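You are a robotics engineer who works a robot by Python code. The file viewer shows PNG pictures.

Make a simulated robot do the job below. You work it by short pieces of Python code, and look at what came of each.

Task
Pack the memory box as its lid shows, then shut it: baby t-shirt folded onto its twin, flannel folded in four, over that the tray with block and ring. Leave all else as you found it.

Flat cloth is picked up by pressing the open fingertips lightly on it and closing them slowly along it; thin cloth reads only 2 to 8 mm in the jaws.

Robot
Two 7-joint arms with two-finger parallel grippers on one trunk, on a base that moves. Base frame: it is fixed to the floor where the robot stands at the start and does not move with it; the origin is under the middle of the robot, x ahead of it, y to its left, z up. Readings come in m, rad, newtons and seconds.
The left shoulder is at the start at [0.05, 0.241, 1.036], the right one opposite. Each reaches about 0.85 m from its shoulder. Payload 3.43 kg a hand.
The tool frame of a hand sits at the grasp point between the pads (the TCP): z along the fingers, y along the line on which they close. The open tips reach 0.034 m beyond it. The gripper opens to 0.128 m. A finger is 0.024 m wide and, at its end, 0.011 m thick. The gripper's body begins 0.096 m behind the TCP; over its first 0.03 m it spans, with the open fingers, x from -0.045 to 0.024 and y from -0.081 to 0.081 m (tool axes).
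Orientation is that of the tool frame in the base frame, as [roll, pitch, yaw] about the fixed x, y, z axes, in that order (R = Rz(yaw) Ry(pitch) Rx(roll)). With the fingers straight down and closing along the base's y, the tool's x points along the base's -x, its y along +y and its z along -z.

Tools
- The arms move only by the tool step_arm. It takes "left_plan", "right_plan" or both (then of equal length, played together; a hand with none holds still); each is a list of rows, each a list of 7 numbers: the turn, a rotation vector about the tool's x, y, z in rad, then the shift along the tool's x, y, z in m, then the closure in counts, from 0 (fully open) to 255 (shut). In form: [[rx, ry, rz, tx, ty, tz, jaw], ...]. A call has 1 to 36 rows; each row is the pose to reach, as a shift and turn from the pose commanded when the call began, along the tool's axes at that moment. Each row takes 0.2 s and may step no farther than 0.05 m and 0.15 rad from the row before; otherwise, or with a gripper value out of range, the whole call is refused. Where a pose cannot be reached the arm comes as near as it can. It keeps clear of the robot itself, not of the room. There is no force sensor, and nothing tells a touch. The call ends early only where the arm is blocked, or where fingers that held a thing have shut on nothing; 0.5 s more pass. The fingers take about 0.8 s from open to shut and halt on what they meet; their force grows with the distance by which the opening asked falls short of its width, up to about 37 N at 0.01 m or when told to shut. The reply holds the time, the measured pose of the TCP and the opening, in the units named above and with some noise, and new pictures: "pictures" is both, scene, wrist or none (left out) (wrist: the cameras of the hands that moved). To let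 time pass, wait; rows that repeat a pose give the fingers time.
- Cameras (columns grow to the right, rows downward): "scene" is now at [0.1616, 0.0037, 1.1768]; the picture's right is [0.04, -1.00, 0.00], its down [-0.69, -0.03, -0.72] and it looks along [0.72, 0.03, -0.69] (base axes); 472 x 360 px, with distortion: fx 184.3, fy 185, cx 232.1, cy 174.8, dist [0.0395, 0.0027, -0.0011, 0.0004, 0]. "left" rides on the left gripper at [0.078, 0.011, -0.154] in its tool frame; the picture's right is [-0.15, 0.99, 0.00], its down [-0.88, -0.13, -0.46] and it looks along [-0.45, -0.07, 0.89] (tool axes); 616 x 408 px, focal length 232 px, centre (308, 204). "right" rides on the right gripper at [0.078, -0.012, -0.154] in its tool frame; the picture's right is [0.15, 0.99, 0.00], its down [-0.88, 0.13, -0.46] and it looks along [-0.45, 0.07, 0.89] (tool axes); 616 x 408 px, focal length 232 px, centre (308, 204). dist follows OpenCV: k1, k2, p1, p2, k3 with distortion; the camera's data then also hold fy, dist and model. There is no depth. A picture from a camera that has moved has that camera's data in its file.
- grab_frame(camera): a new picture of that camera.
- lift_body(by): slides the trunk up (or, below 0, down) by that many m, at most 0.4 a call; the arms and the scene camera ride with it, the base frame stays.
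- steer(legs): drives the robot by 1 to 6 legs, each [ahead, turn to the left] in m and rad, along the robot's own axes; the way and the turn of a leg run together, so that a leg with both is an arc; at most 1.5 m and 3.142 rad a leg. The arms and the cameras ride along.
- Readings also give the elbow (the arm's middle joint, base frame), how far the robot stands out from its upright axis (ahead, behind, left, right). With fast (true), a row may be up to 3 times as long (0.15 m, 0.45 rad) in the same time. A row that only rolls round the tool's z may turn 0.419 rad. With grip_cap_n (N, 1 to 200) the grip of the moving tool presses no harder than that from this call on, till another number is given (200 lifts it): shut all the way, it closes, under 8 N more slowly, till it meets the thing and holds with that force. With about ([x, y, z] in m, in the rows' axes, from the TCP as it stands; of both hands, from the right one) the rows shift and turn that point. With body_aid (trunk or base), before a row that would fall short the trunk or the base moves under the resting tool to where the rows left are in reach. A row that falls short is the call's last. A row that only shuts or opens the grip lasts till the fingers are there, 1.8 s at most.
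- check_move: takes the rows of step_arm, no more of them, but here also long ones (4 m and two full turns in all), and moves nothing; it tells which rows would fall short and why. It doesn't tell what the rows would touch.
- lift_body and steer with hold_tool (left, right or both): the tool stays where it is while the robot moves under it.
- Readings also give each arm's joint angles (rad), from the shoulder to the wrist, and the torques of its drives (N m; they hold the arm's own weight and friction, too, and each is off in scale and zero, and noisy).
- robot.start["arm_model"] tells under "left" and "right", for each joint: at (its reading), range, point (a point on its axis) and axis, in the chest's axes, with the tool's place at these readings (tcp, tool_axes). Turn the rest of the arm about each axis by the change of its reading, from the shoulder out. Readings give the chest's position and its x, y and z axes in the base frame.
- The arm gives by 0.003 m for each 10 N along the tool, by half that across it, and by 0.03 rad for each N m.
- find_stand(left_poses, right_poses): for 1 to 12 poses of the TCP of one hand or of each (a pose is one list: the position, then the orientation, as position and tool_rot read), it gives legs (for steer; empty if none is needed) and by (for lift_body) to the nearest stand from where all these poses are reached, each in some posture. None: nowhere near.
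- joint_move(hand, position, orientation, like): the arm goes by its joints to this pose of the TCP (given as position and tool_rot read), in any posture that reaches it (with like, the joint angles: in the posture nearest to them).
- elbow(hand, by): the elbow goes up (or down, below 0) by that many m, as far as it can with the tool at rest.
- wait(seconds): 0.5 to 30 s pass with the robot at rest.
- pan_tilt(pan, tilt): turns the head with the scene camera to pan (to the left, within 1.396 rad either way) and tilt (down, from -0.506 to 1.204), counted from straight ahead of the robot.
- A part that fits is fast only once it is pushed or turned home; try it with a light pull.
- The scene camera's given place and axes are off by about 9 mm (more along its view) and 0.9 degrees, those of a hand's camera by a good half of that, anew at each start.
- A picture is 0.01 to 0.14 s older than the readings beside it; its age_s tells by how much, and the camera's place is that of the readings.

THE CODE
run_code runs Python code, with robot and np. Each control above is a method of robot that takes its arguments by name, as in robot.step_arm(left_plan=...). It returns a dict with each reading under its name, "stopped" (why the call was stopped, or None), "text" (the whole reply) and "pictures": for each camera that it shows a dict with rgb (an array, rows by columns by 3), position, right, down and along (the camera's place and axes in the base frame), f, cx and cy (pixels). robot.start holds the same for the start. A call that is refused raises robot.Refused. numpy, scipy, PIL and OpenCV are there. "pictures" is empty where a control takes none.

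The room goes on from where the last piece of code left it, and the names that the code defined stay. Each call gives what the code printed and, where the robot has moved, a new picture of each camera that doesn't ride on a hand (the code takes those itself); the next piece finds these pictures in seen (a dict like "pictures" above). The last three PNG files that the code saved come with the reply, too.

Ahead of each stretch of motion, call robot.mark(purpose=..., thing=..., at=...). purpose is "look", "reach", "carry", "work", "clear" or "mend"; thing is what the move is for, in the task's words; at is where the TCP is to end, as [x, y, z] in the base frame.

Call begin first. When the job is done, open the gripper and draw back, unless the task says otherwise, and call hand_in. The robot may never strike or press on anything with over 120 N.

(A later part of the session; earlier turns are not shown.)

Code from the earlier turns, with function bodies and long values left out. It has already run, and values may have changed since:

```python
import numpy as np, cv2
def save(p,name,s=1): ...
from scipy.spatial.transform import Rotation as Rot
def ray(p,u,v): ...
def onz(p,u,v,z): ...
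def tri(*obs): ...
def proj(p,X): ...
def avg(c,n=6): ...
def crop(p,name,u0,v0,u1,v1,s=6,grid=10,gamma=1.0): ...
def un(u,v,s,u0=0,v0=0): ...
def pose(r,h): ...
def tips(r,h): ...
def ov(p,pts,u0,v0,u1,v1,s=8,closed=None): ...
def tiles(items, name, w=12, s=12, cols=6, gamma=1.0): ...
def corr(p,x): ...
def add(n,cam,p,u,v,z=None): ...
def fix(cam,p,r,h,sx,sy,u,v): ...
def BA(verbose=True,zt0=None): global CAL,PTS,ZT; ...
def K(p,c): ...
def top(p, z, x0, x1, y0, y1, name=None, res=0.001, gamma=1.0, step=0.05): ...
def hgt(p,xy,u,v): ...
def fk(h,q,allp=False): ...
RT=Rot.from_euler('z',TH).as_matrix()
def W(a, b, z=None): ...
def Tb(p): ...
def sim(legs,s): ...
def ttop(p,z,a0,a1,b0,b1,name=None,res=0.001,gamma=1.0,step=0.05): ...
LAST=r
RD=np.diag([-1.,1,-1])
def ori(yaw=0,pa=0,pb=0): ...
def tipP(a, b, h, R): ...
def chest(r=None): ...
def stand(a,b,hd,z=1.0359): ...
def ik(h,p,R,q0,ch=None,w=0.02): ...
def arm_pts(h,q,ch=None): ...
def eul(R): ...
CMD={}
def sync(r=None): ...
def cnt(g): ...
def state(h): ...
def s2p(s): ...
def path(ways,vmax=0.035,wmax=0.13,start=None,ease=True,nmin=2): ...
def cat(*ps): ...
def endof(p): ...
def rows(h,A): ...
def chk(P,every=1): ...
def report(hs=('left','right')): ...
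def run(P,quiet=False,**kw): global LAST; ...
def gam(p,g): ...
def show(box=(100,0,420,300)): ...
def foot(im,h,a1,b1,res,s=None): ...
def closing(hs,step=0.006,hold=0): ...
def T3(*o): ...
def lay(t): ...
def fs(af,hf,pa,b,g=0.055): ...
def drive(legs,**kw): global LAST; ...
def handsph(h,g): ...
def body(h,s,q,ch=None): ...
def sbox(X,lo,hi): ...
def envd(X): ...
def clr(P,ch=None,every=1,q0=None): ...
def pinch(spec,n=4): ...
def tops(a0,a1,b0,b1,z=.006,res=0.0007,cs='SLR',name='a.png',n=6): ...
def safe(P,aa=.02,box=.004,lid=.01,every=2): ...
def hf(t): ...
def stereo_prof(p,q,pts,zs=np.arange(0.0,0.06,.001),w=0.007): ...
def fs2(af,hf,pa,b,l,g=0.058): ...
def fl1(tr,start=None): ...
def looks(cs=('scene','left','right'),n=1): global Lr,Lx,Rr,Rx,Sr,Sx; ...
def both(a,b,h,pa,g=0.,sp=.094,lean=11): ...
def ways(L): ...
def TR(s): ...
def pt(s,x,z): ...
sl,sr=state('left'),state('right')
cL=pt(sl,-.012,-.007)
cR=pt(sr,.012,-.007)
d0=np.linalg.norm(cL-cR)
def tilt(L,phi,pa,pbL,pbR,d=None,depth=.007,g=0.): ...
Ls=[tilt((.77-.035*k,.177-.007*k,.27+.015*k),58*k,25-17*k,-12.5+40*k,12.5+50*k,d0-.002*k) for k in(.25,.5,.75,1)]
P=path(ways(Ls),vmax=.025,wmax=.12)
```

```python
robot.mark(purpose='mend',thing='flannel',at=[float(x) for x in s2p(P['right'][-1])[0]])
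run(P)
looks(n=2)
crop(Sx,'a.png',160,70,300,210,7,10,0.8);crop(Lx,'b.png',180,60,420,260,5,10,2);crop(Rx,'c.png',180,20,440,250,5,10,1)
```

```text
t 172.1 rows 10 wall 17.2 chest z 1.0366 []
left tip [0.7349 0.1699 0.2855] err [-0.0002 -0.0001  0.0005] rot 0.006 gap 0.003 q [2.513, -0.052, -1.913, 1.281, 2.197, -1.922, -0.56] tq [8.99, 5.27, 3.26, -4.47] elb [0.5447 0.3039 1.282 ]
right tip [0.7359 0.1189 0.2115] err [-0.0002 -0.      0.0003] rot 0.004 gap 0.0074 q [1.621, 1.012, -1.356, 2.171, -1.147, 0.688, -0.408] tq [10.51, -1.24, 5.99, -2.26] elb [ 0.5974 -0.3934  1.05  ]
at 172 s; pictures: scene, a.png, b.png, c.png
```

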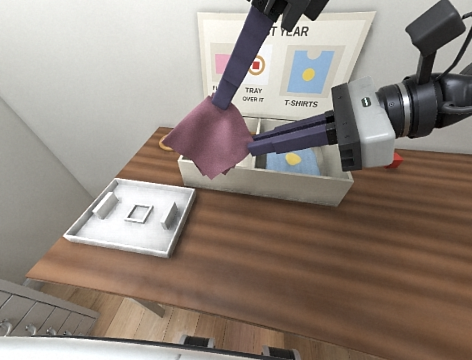

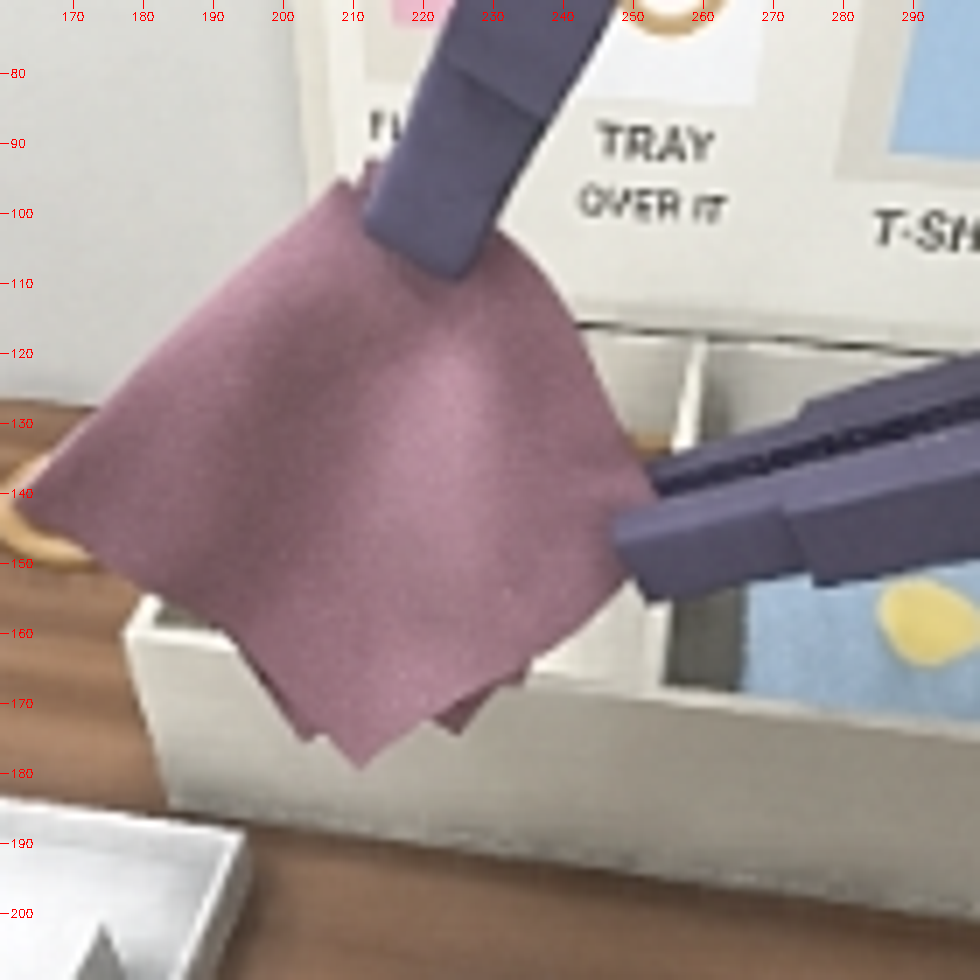

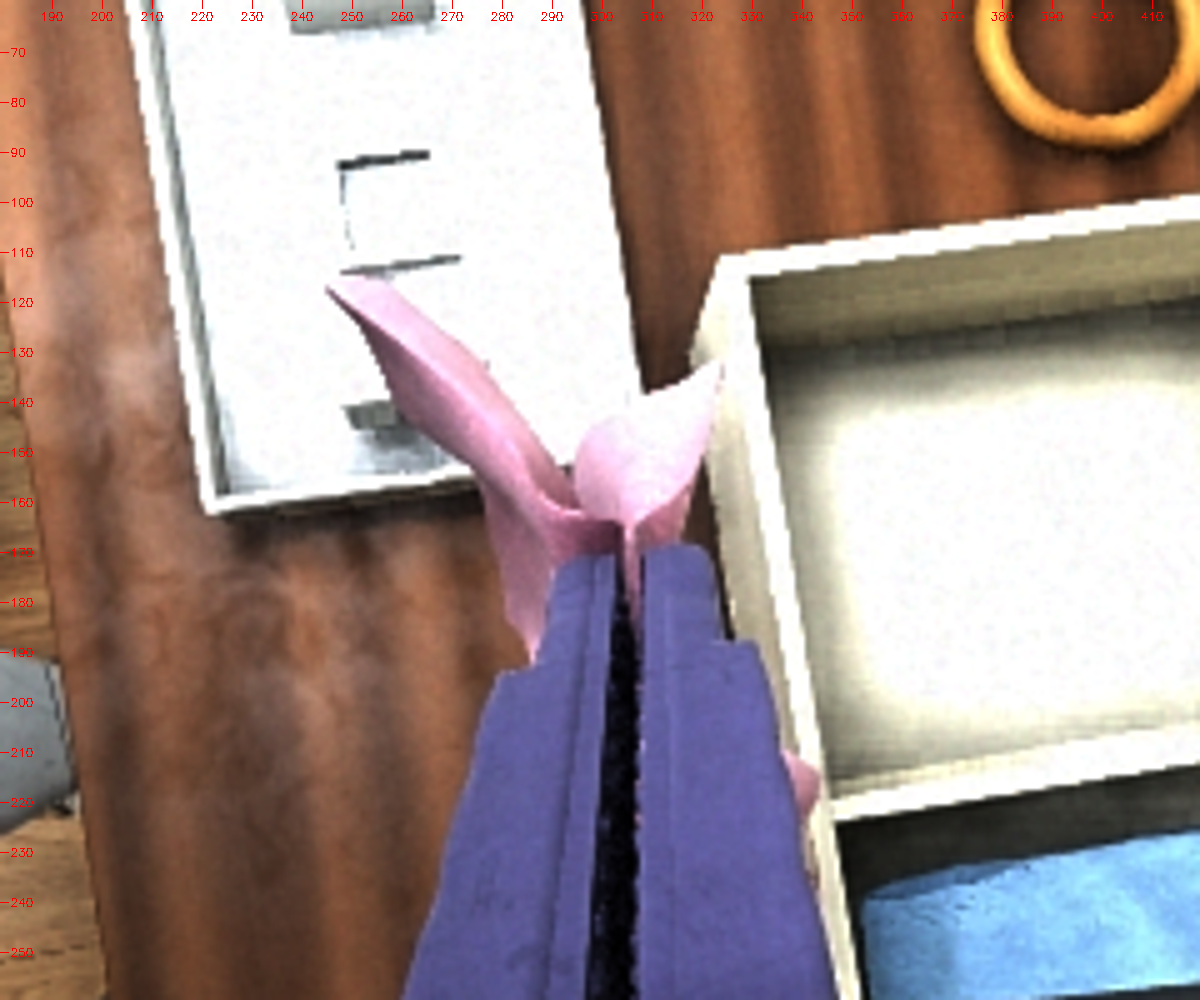

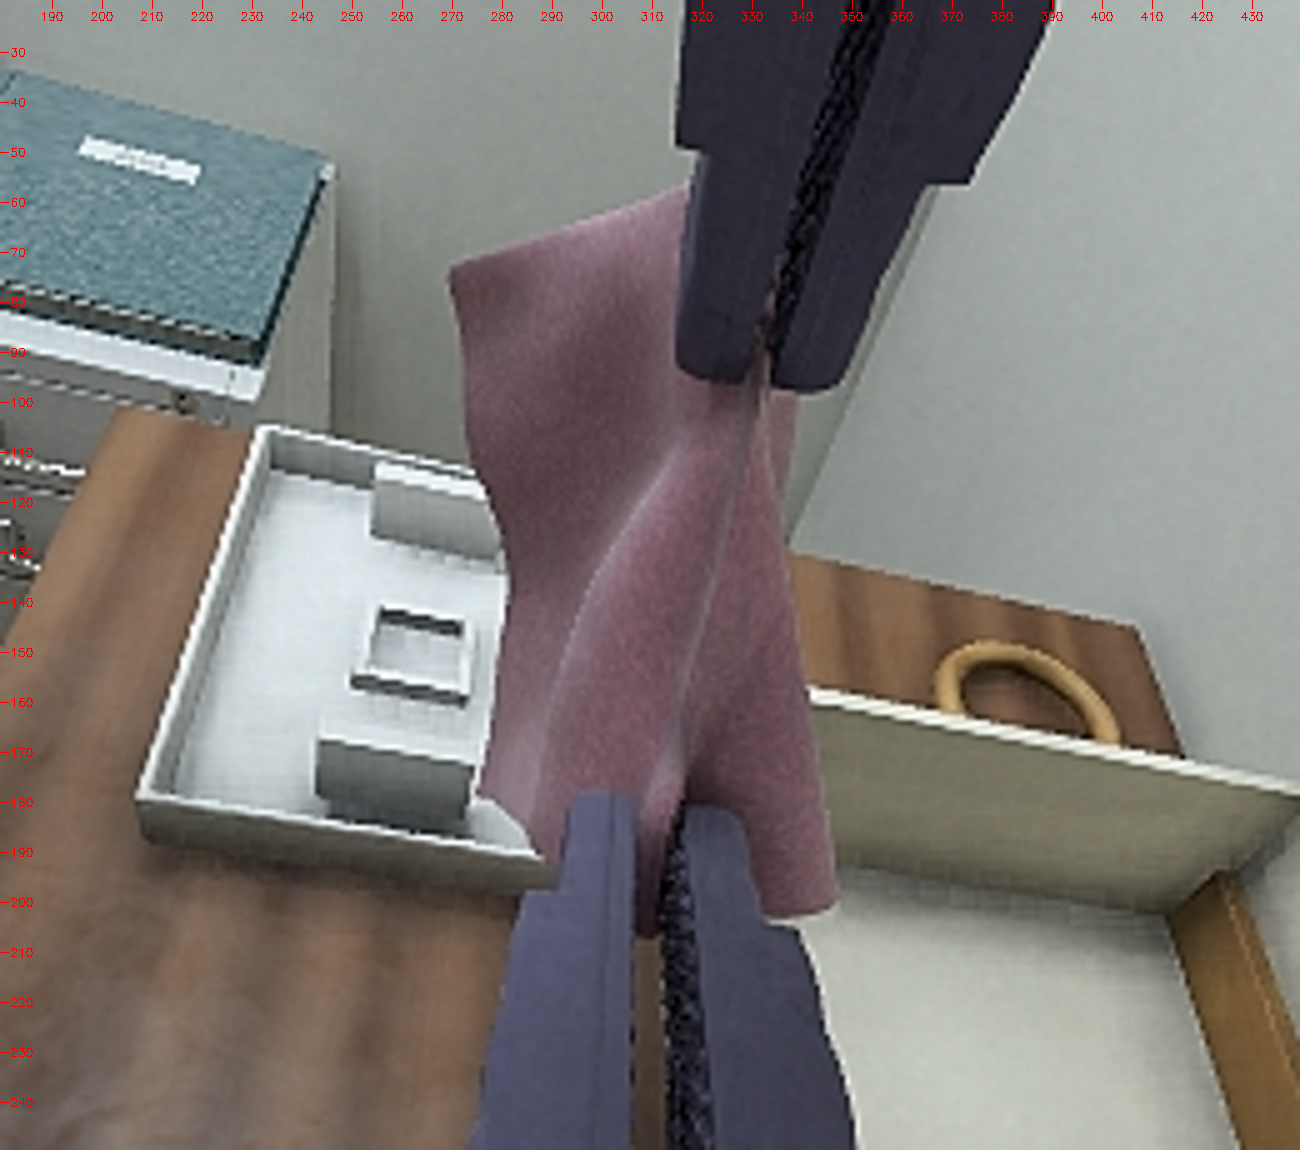

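```python
Sr10,Lr10,Rr10=Sr,Lr,Rr
s=state('right');t=s.copy();t[:3]=pt(s,0,.016)
P=path({'right':[tuple(np.r_[pt(s,0,.003),s[3:],.024]),tuple(np.r_[t,.03])]},vmax=.008)
print(P);run(P)
looks(n=2)
crop(Sx,'a.png',160,70,300,210,7,10,0.8);crop(Lx,'b.png',180,60,420,260,5,10,2);crop(Rx,'c.png',220,40,400,260,5,10,0.8)
```

```text
{'right': array([[  0.7361,   0.1193,   0.211 , -90.    ,   8.    ,  62.5   ,   0.0076],
       [  0.7364,   0.1211,   0.2101, -90.    ,   8.    ,  62.5   ,   0.0229],
       [  0.7371,   0.1265,   0.2073, -90.    ,   8.    ,  62.5   ,   0.0286],
       [  0.7376,   0.1309,   0.2051, -90.    ,   8.    ,  62.5   ,   0.0299],
       [  0.7379,   0.133 ,   0.2039, -90.    ,   8.    ,  62.5   ,   0.03  ]])}
t 174.0 rows 5 wall 12.0 chest z 1.0366 []
right tip [0.7375 0.1329 0.2042] err [-0.0005 -0.0001  0.0002] rot 0.003 gap 0.0285 q [1.621, 0.967, -1.382, 2.164, -1.206, 0.658, -0.361] tq [10.8, -1.14, 5.89, -1.58] elb [ 0.6075 -0.3843  1.05  ]
at 174 s; pictures: scene, a.png, b.png, c.png
```

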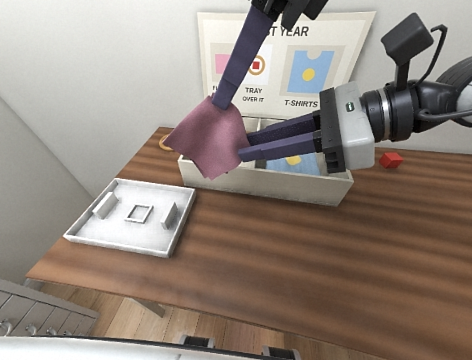

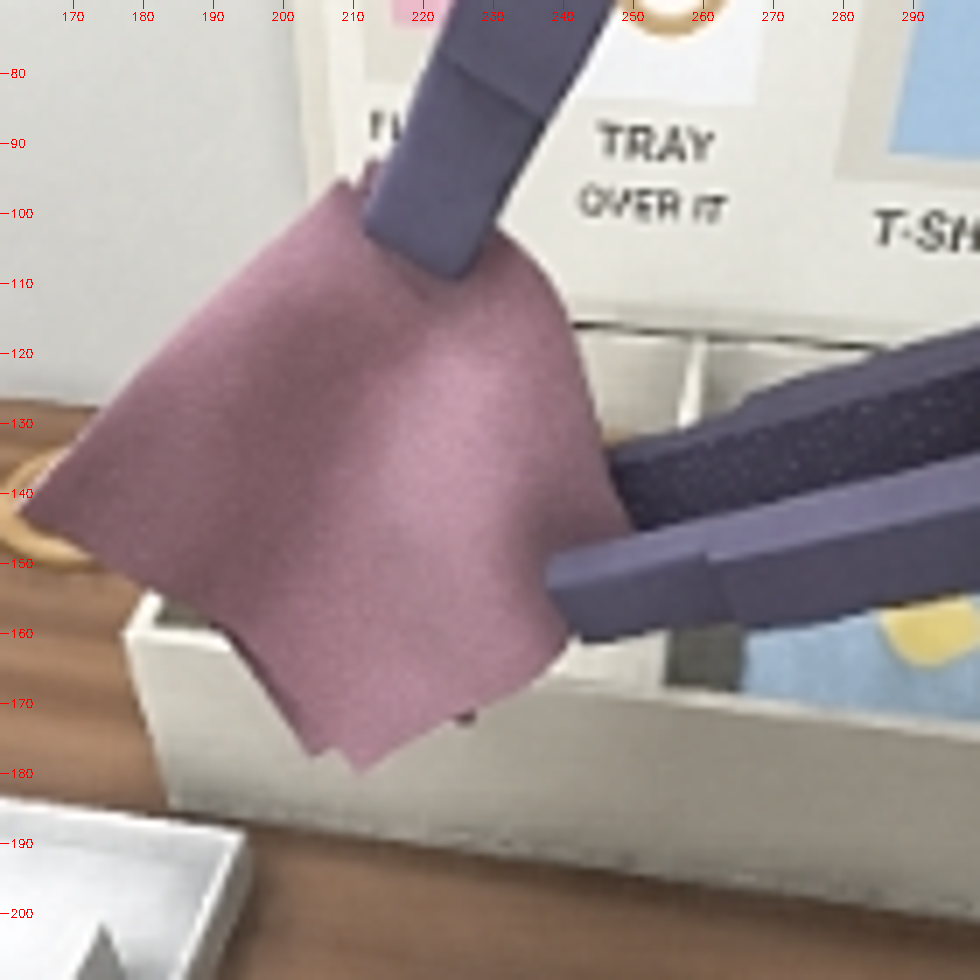

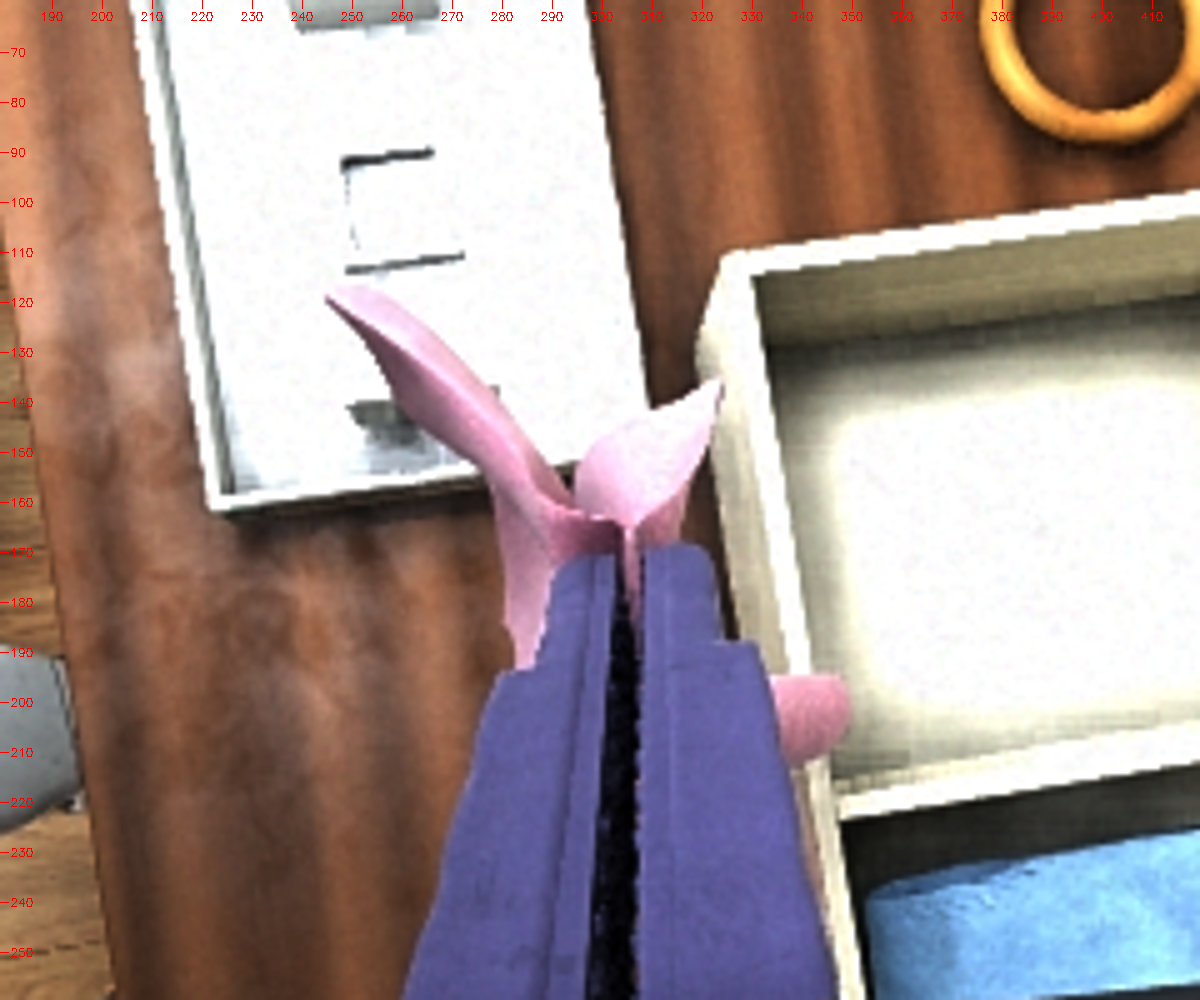

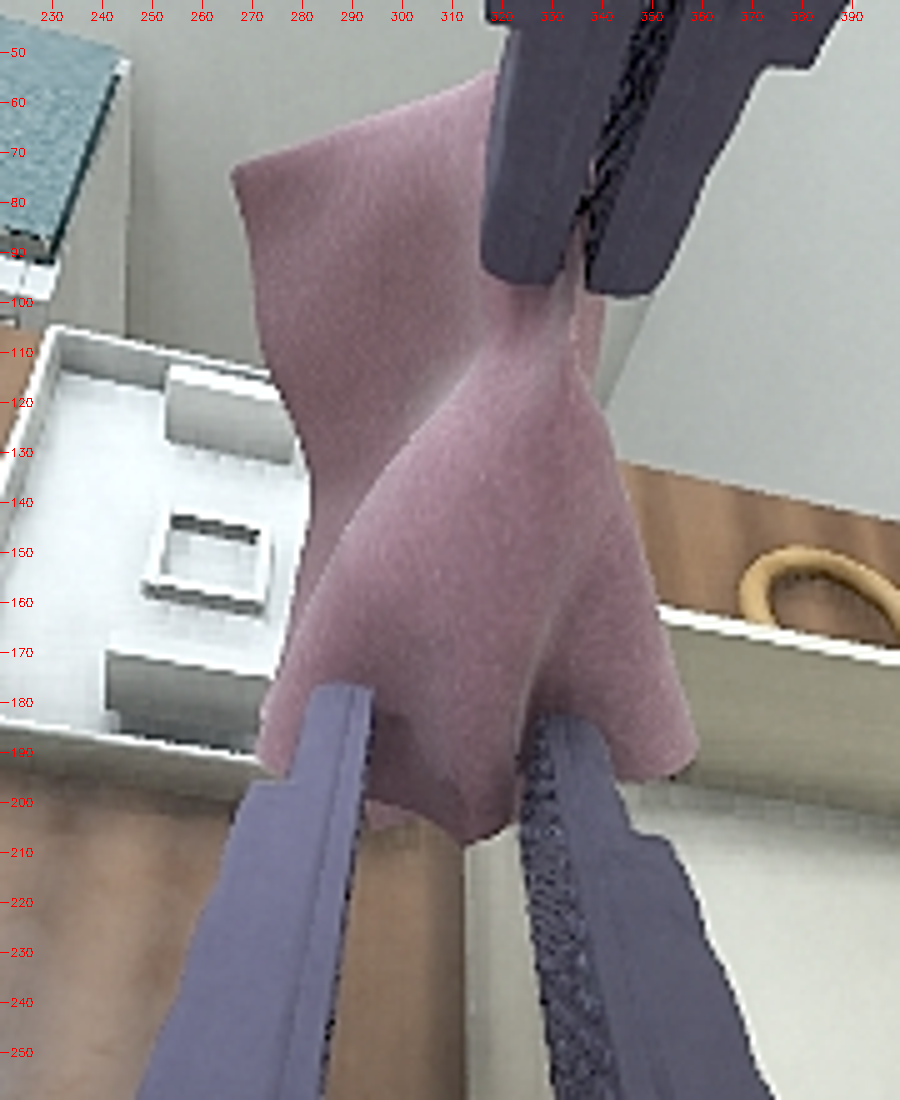

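```python
s=state('right')
P=path({'right':[tuple(np.r_[pt(s,0,.002)+[.004,0,0],s[3:],.075])]},vmax=.008)
run(P)
looks(n=2)
crop(Sx,'a.png',160,70,300,210,7,10,0.8);crop(Lx,'b.png',180,60,420,260,5,10,2);crop(Rx,'c.png',220,40,400,260,5,10,0.8)
print(robot.start['arm_model']['right'])
```

```text
t 176.0 rows 4 wall 11.0 chest z 1.0366 []
right tip [0.7421 0.1347 0.2034] err [-0.     -0.0001  0.0003] rot 0.002 gap 0.0747 q [1.616, 0.955, -1.382, 2.147, -1.203, 0.661, -0.375] tq [11.16, -1.14, 6.28, -2.11] elb [ 0.6103 -0.382   1.049 ]
{'at': [2.14606, 1.13534, -1.76261, 2.15356, -1.18927, 1.71461, -2.119], 'range': [[-1.15192, 2.96706], [-0.40143, 2.56563], [-2.56563, 2.56563], [0.03491, 2.51327], [-2.86234, 2.86234], [-2.00713, 2.00713], [-3.00197, 3.00197]], 'point': [[0.05, -0.1767, 0.0], [0.05, -0.2411, 0.0], [0.0829, -0.3255, 0.0213], [0.1767, -0.5139, 0.0776], [0.2415, -0.4434, 0.0989], [0.3466, -0.2711, 0.1284], [0.3467, -0.2711, 0.0734]], 'axis': [[0.0, -1.0, 0.0], [0.544, 0.0, -0.8391], [0.354, -0.9067, 0.2295], [-0.389, 0.0804, 0.9177], [0.5153, 0.8448, 0.1444], [-0.8536, 0.5209, -0.0017], [0.0021, 0.0001, -1.0]], 'slides': [False, False, False, False, False, False, False], 'tcp': [0.3471, -0.2711, -0.1076], 'tool_axes': [[-1.0, -0.0002, -0.0021], [-0.0002, 1.0, 0.0001], [0.0021, 0.0001, -1.0]]}
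at 176 s; pictures: scene, a.png, b.png, c.png
```

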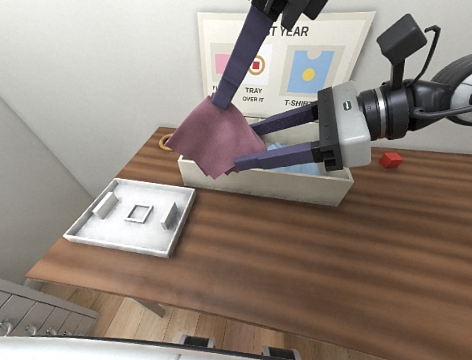

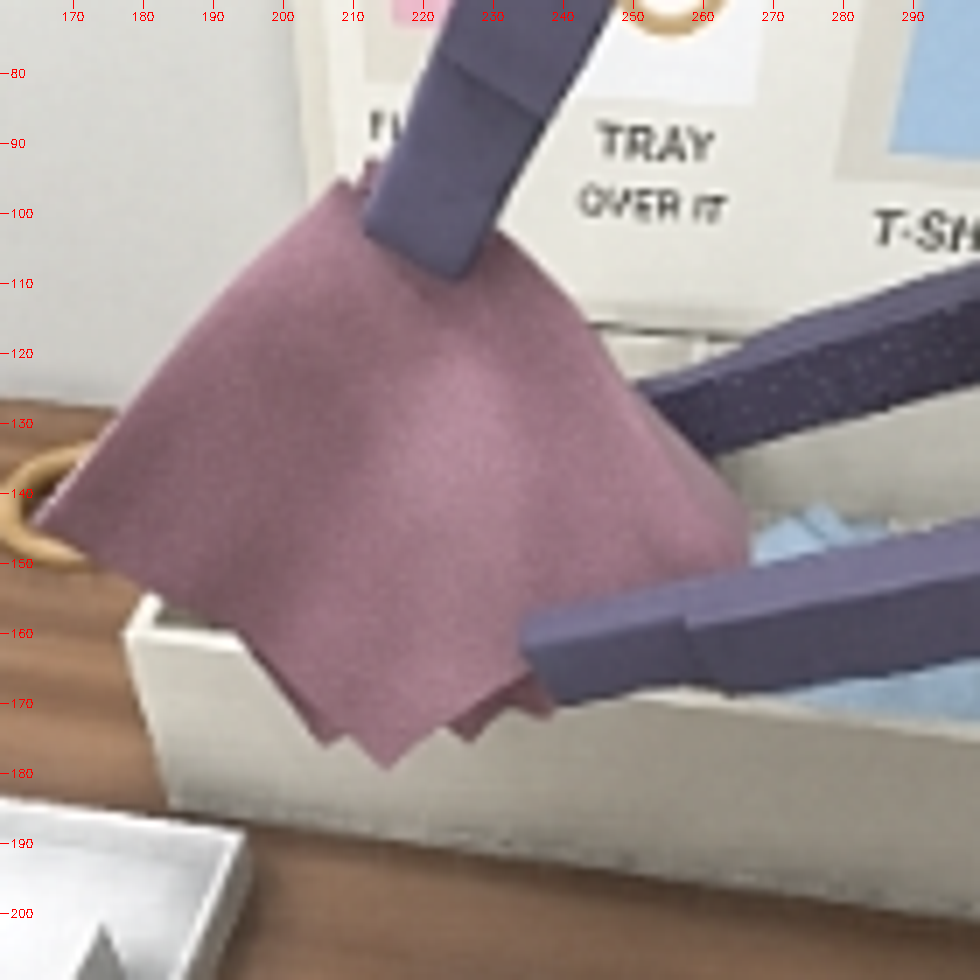

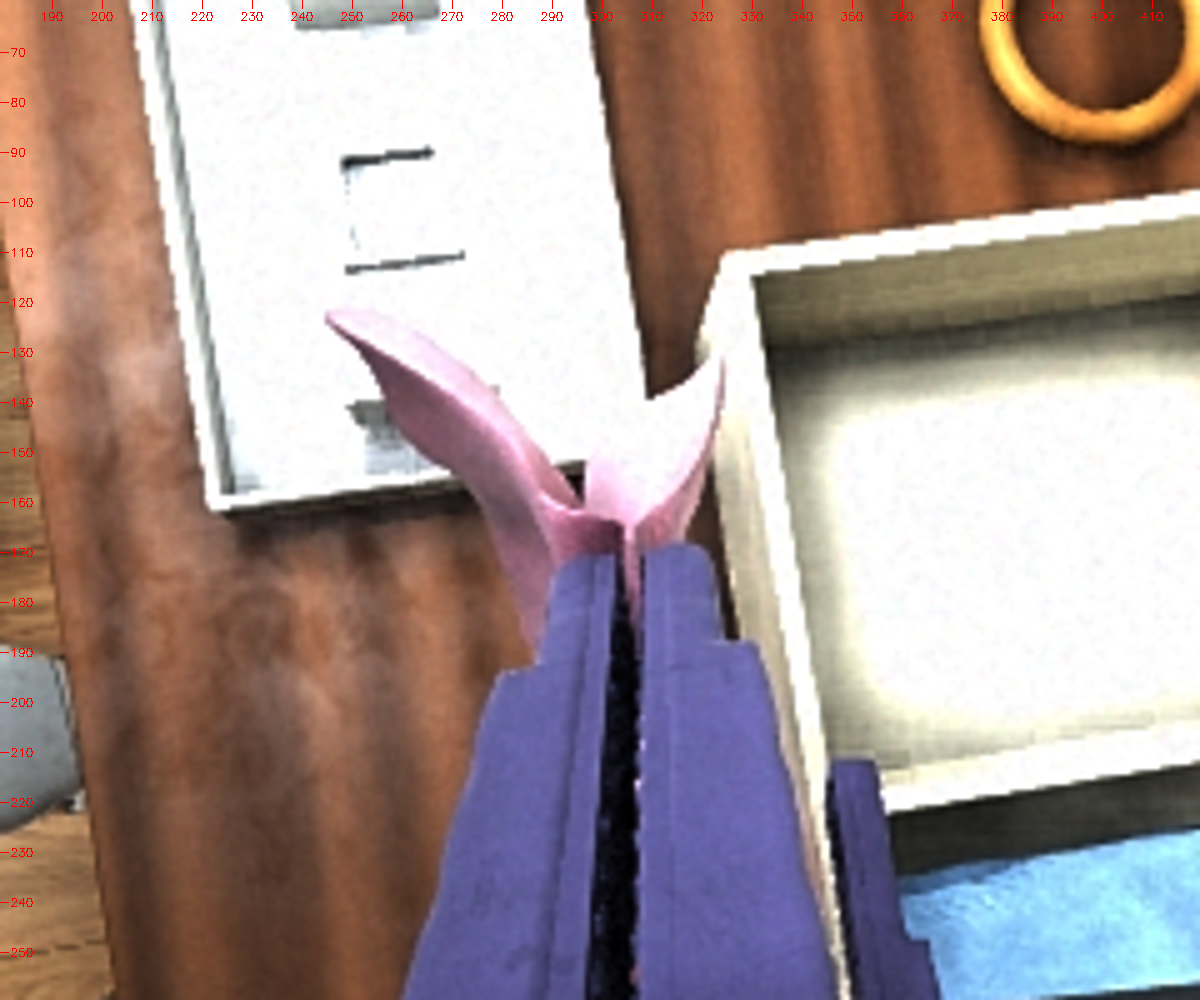

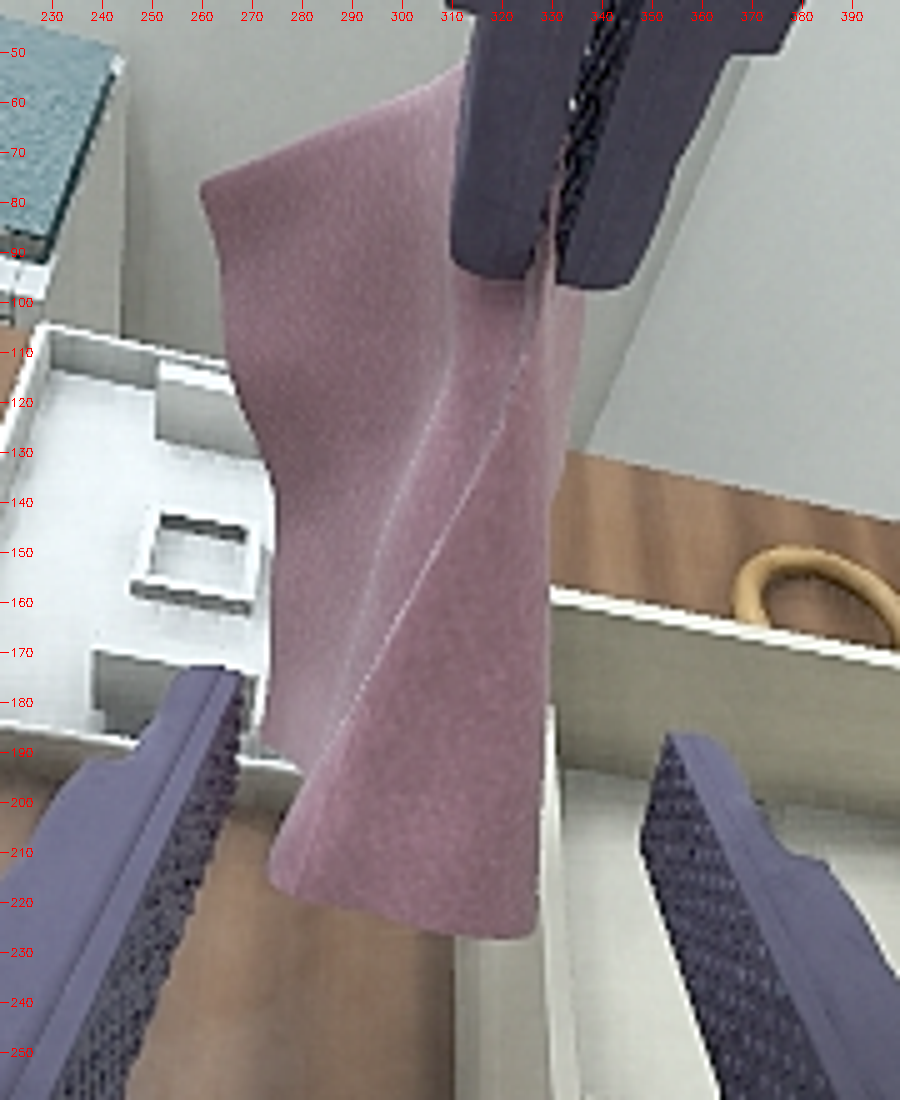

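```python
Sr11,Lr11,Rr11=Sr,Lr,Rr
print('Nnear',T3((Lx,244.5,123),(Rx,259.5,77.5),(Sx,164,144.5)))
for h in(.18,.19,.2,.21): print(h,Tb(onz(Lx,324,132,ZT+h)))
P=path({'left':[(.733,.175,.29,-80,6,22),(.725,.19,.30,-10,0,0),(.72,.20,.29,60,0,-22),(.72,.205,.285,90,0,-30)],
        'right':[(.74,.085,.225,-90,6,60,.085),(.73,.03,.245,-90,3,54,.10),(.72,.03,.25,-90,0,48,.11),(.72,.05,.25,-90,0,45,.11)]},vmax=.03,wmax=.135)
print(len(P['left']),safe(P,aa=.015))
Pl=path({'left':[(.985,.25,.10,90,36,-24,0),(.885,.25,.02,90,20,-24,0)],'right':[(.985,.153,.10,-90,36,15,0),(.885,.153,.02,-90,20,15,0)]},start={'left':np.r_[.95,.25,.21,90,36,-26,0],'right':np.r_[.95,.153,.21,-90,36,17,0]})
Q={h:np.array(LAST[h+'_joint angles']) for h in CMD}
for i in range(len(P['left'])):
    for h in Q: Q[h]=body(h,P[h][i],Q[h])[1]
print(Q);print(clr(Pl,q0=dict(Q)))
```

```text
Nnear (array([0.6818, 0.2484, 0.2343]), array([0.0016, 0.0022, 0.0007]))
0.18 [0.7763 0.2446 0.9584]
0.19 [0.7744 0.2415 0.9684]
0.2 [0.7726 0.2384 0.9784]
0.21 [0.7708 0.2353 0.9884]
min arm-arm 0.050@0 box 0.109@0 lid 0.264@0 wall 0.290@2 ikerr 0.0002@14
left hand would fall short: row 27 (row 27: joint 6, 7 at its end (1 is at the shoulder); short by 0.001 m and 0.419 rad; another posture of the arm reaches the last pose; with body_aid the robot looks for a place from which the rows are in reach)
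27 False
{'left': array([ 2.6932,  0.6145, -2.3065,  1.6272,  2.8423, -1.3286,  2.1367]), 'right': array([ 1.8391,  0.9674, -1.2702,  1.9641, -0.9175,  1.2472, -0.3764])}
min arm-arm 0.009@3 box 0.001@8 lid 0.058@3 wall 0.106@3 ikerr 0.0002@8
[[0.     0.0205 0.1013 0.098  0.1335 0.    ]
 [1.     0.0166 0.0789 0.0818 0.1206 0.    ]
 [2.     0.0118 0.0506 0.0668 0.1102 0.    ]
 [3.     0.0087 0.0294 0.0582 0.1064 0.    ]
 [4.     0.0093 0.0175 0.0658 0.1141 0.    ]
 [5.     0.0114 0.0112 0.0954 0.138  0.    ]
 [6.     0.0135 0.0065 0.1215 0.1607 0.    ]
 [7.     0.015  0.0038 0.1348 0.1758 0.    ]
 [8.     0.0156 0.0015 0.1419 0.1837 0.0002]]
at 177 s; pictures: scene
```

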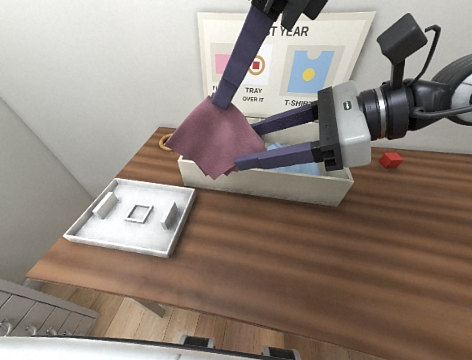

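```python
def rows(h,A):
    p0,R0=CMD[h];out=[];prev=np.zeros(3)
    for s in A:
        p,R=s2p(s);v=Rot.from_matrix(R0.T@R).as_rotvec();n=np.linalg.norm(v)
        if n>1:
            v2=v-v/n*2*np.pi
            if np.linalg.norm(v2-prev)<np.linalg.norm(v-prev): v=v2
        prev=v
        out.append([float(x) for x in np.r_[v,R0.T@(p-p0)]]+[cnt(s[6])])
    return out
def trace(P,Q=None,pr=3):
    Q=dict(Q or {h:np.array(LAST[h+'_joint angles']) for h in CMD})
    for i in range(len(next(iter(P.values())))):
        E={}
        for h in P: _,Q[h],E[h]=body(h,P[h][i],Q[h])
        if pr and i%pr==0: print(i,{h:(np.round(Q[h],2).tolist(),round(E[h],4)) for h in P})
    return Q
P=path({'left':[(.733,.175,.29,-80,6,22),(.725,.19,.30,-10,0,0),(.72,.20,.29,60,0,-22),(.72,.205,.285,90,0,-30)],
        'right':[(.74,.075,.225,-92,6,60,.085),(.73,.01,.245,-160,3,54,.10),(.72,.02,.25,-240,0,48,.11),(.72,.05,.25,-270,0,45,.11)]},vmax=.03,wmax=.135)
print(len(P['left']),safe(P,aa=.015))
Q=trace(P,pr=9)
Pl=path({'left':[(.78,.22,.25,90,20,-26,0),(.95,.24,.21,90,36,-26,0),(.985,.24,.10,90,36,-24,0),(.885,.24,.02,90,20,-24,0)],'right':[(.78,.123,.25,-270,20,10,0),(.95,.143,.21,-270,36,6,0),(.985,.143,.10,-270,36,6,0),(.885,.143,.02,-270,20,6,0)]},start=endof(P))
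trace(Pl,Q);o=clr(Pl,q0=dict(Q),every=2)
chk(cat(P,Pl),3)
```

```text
min arm-arm 0.050@0 box 0.108@0 lid 0.258@16 wall 0.269@16 ikerr 0.0002@26
every row is in reach
29 True
0 {'left': ([2.51, -0.04, -1.91, 1.28, 2.21, -1.92, -0.55], np.float64(0.0001)), 'right': ([1.62, 0.98, -1.36, 2.14, -1.15, 0.7, -0.41], np.float64(0.0))}
9 {'left': ([2.59, 0.17, -2.04, 1.31, 2.49, -1.76, 0.29], np.float64(0.0)), 'right': ([1.77, 1.2, -1.33, 2.04, -0.81, 1.06, 0.15], np.float64(0.0))}
18 {'left': ([2.71, 0.36, -2.26, 1.47, 2.75, -1.51, 1.15], np.float64(0.0)), 'right': ([1.97, 1.16, -1.49, 2.0, -0.76, 1.14, 1.36], np.float64(0.0))}
27 {'left': ([2.7, 0.6, -2.31, 1.62, 2.84, -1.33, 2.09], np.float64(0.0)), 'right': ([2.17, 1.0, -1.68, 1.97, -0.74, 1.11, 2.57], np.float64(0.0))}
0 {'left': ([2.71, 0.62, -2.31, 1.65, 2.83, -1.31, 2.14], np.float64(0.0001)), 'right': ([2.21, 0.94, -1.69, 1.96, -0.77, 1.11, 2.67], np.float64(0.0))}
3 {'left': ([2.77, 0.65, -2.35, 1.76, 2.73, -1.15, 2.16], np.float64(0.0)), 'right': ([2.37, 0.6, -1.75, 1.83, -0.91, 1.23, 2.87], np.float64(0.0))}
6 {'left': ([2.76, 0.65, -2.42, 1.85, 2.55, -0.87, 2.16], np.float64(0.0)), 'right': ([2.44, 0.26, -1.85, 1.61, -1.09, 1.3, 2.93], np.float64(0.0))}
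9 {'left': ([2.58, 0.59, -2.44, 1.69, 2.45, -0.65, 2.08], np.float64(0.0)), 'right': ([2.35, 0.14, -1.96, 1.43, -1.29, 1.18, 2.88], np.float64(0.0))}
12 {'left': ([2.33, 0.5, -2.43, 1.5, 2.42, -0.52, 1.99], np.float64(0.0)), 'right': ([2.18, 0.06, -2.06, 1.27, -1.42, 1.05, 2.84], np.float64(0.0))}
15 {'left': ([2.17, 0.45, -2.49, 1.5, 2.37, -0.35, 2.0], np.float64(0.0)), 'right': ([2.04, 0.04, -2.17, 1.3, -1.53, 0.91, 2.96], np.float64(0.0))}
18 {'left': ([2.18, 0.51, -2.51, 1.64, 2.4, -0.47, 1.99], np.float64(0.0)), 'right': ([2.01, 0.08, -2.13, 1.44, -1.41, 0.97, 2.96], np.float64(0.0))}
min arm-arm 0.047@14 box 0.008@19 lid 0.058@14 wall 0.107@14 ikerr 0.0002@19
every row is in reach
at 177 s; pictures: scene
```

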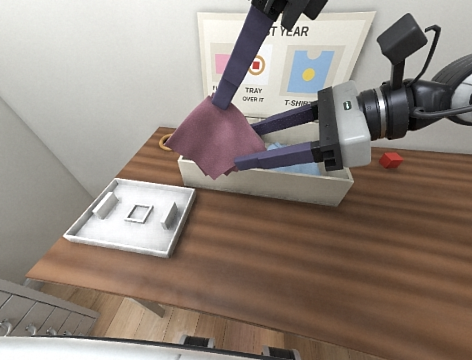

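```python
P=path({'left':[(.733,.175,.29,-80,6,22),(.725,.19,.30,-10,0,0),(.72,.20,.29,60,0,-22),(.72,.205,.285,90,0,-30)],
        'right':[(.74,.075,.225,-92,6,60,.085),(.73,.01,.245,-160,3,54,.10),(.725,.03,.25,-240,0,48,.12),(.725,.07,.255,-270,0,45,.125)]},vmax=.03,wmax=.135)
if safe(P,aa=.015):
    robot.mark(purpose='mend',thing='flannel',at=[float(x) for x in s2p(P['right'][-1])[0]])
    run(P)
looks(n=2)
crop(Sx,'a.png',160,60,320,210,7,10,0.8);crop(Lx,'b.png',180,20,440,240,5,10,2);crop(Rx,'c.png',180,60,440,280,5,10,0.8)
```

```text
min arm-arm 0.050@0 box 0.108@0 lid 0.256@16 wall 0.267@16 ikerr 0.0002@24
every row is in reach
t 183.7 rows 29 wall 46.6 chest z 1.0358 []
left tip [0.7191 0.205  0.2854] err [-0.0009 -0.      0.0005] rot 0.003 gap 0.0028 q [2.438, 0.737, -1.913, 1.628, 2.576, -1.431, 2.365] tq [10.14, -2.17, 4.96, -3.25] elb [0.5012 0.5306 1.216 ]
right tip [0.7251 0.0702 0.2549] err [ 0.0001  0.0002 -0.    ] rot 0.003 gap 0.124 q [2.208, 0.913, -1.719, 1.927, -0.719, 1.066, 2.63] tq [10.38, -3.8, 5.38, -3.94] elb [ 0.5815 -0.3761  1.156 ]
at 184 s; pictures: scene, a.png, b.png, c.png
```

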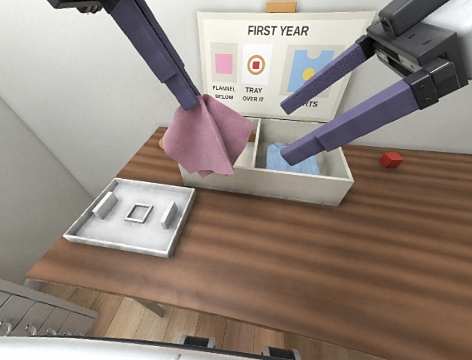

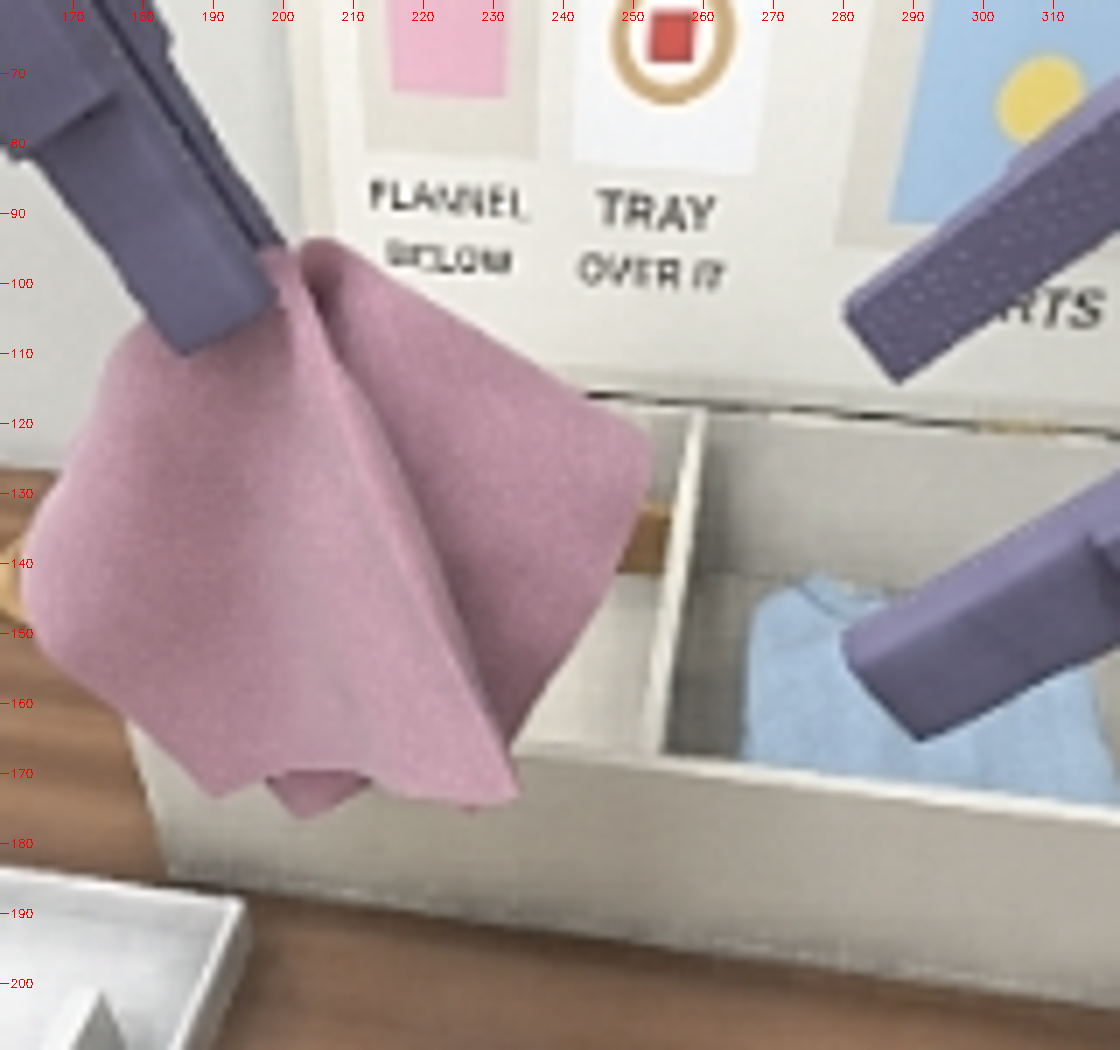

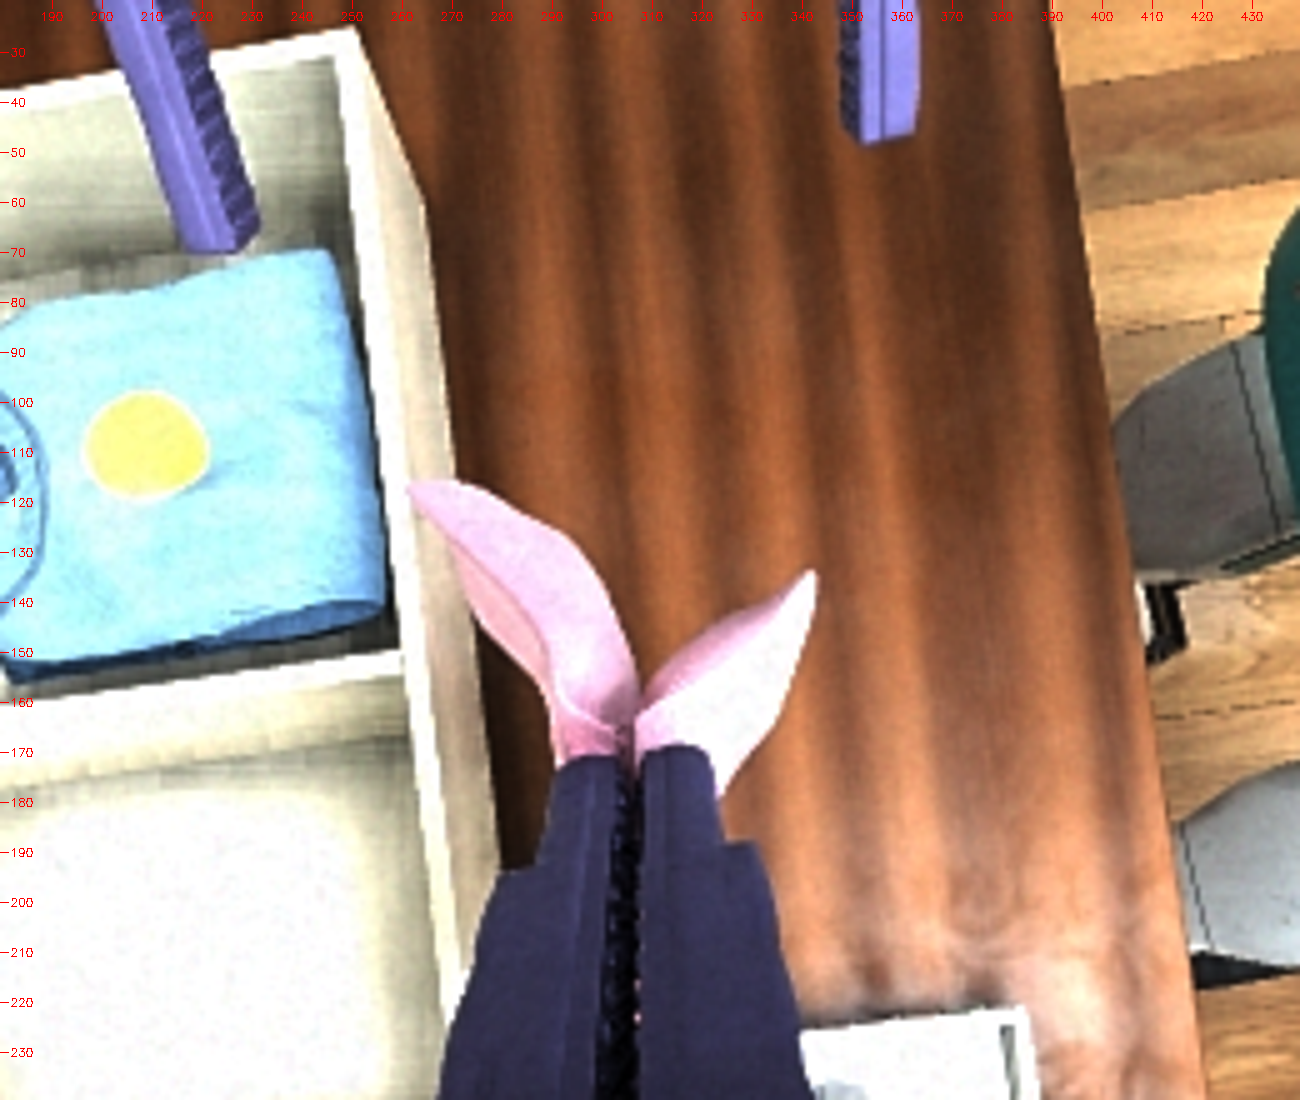

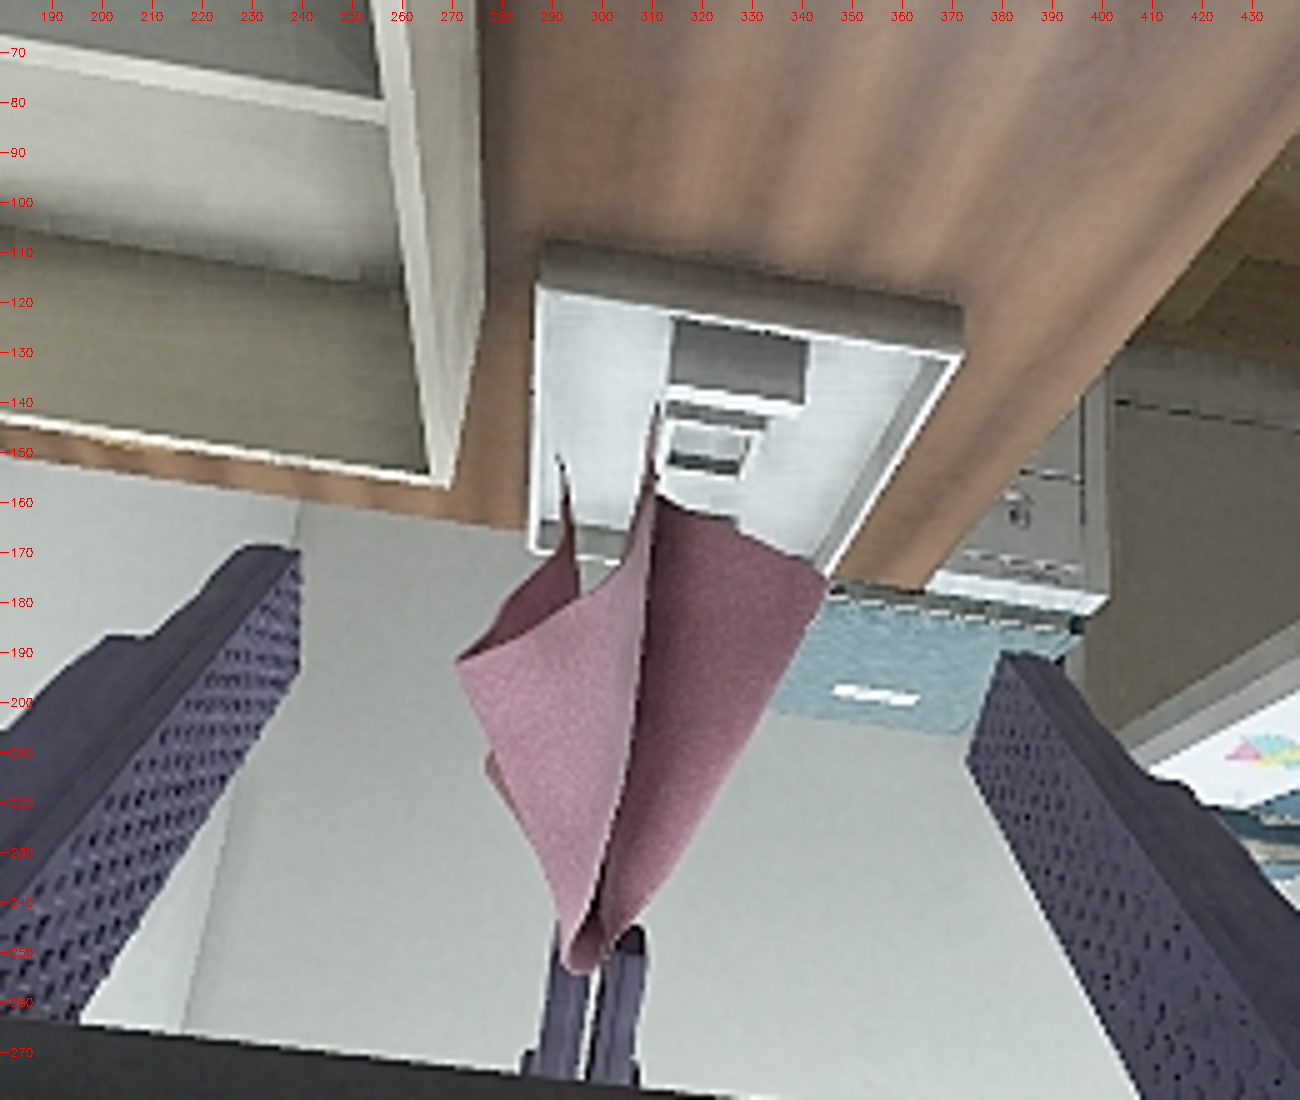

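```python
Sr12,Lr12,Rr12=Sr,Lr,Rr
F=T3((Sx,253,124),(Lx,261.5,118),(Rx,270.5,191.5));N=T3((Sx,234,173),(Lx,342.5,134),(Rx,346.5,176));print(F,N)
C=T3((Sx,202,95),(Lx,304,166),(Rx,297,253));print('C',C)
F,N,C=F[0],N[0],C[0];print(np.linalg.norm(F-C),np.linalg.norm(N-C),np.linalg.norm(F-N))
```

```text
(array([0.763 , 0.1202, 0.2395]), array([0.003 , 0.0013, 0.0025])) (array([0.6748, 0.1375, 0.2001]), array([0.0008, 0.0008, 0.0008]))
C (array([0.7214, 0.1914, 0.297 ]), array([0.0005, 0.001 , 0.0008]))
0.10056740873850135 0.12027529523310691 0.09812327979137106
at 184 s; pictures: none, as the robot has not moved
```

```python
F2=T3((Lx,261.5,118),(Rx,270.5,191.5));print(F2)
F=(F+F2[0])/2
def sfrom(tip,Rt,yaw0):
    M=Rt@RD.T;z=M[:,2];ax=np.cross([0,0,1],z);n=np.linalg.norm(ax);v=ax/n*np.arctan2(n,z[2]) if n>1e-9 else np.zeros(3)
    Y=Rot.from_rotvec(-v).as_matrix()@M;yaw=np.degrees(np.arctan2(Y[1,0],Y[0,0]));yaw+=360*round((yaw0-yaw)/360)
    return np.r_[tip,yaw,-np.degrees(v[1]),np.degrees(v[0])]
nrm=lambda v:np.array(v,float)/np.linalg.norm(v)
mid=(F+N)/2;u=nrm(mid-C);y=nrm(F-N);z=nrm(np.cross(y,u))
if y@TR(state('right'))[:,1]<0:y=-y
x=np.cross(y,z);Rt=np.c_[x,y,z]
G=sfrom(mid+z*.022-u*.004,Rt,-270);print(G,mid)
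pre=G.copy();pre[:3]-=z*.035
P=path({'right':[tuple(np.r_[pre,.126]),tuple(np.r_[G,.126])]},vmax=.02)
trace(P)
if safe(P,aa=.015):
    robot.mark(purpose='mend',thing='flannel',at=[float(x) for x in s2p(G)[0]])
    run(P)
    looks(n=2)
    crop(Sx,'a.png',160,60,320,210,7,10,0.8);crop(Lx,'b.png',180,20,440,240,5,10,2);crop(Rx,'c.png',180,100,440,320,5,10,0.8)
```

```text
(array([0.7634, 0.1217, 0.2416]), array([0.0003, 0.0003]))
[   0.7279    0.1472    0.2106 -269.1692   26.7299   47.1175] [0.719  0.1292 0.2203]
0 {'right': ([2.23, 0.93, -1.73, 1.98, -0.76, 1.02, 2.67], np.float64(0.0))}
3 {'right': ([2.66, 0.86, -2.13, 2.31, -1.09, 0.53, 2.98], np.float64(0.0001))}
6 {'right': ([2.93, 0.4, -2.51, 2.35, -0.94, -0.01, 2.98], np.float64(0.0))}
min arm-arm 0.087@6 box 0.136@7 lid 0.271@0 wall 0.297@0 ikerr 0.0001@6
every row is in reach
t 186.8 rows 8 wall 5.3 chest z 1.0365 []
right tip [0.7282 0.1469 0.2114] err [ 0.0004 -0.0004  0.0007] rot 0.006 gap 0.124 q [2.909, 0.377, -2.512, 2.34, -0.887, -0.035, 2.93] tq [7.33, 0.28, 2.45, -5.56] elb [ 0.4878 -0.2533  1.318 ]
at 187 s; pictures: scene, a.png, b.png, c.png
```

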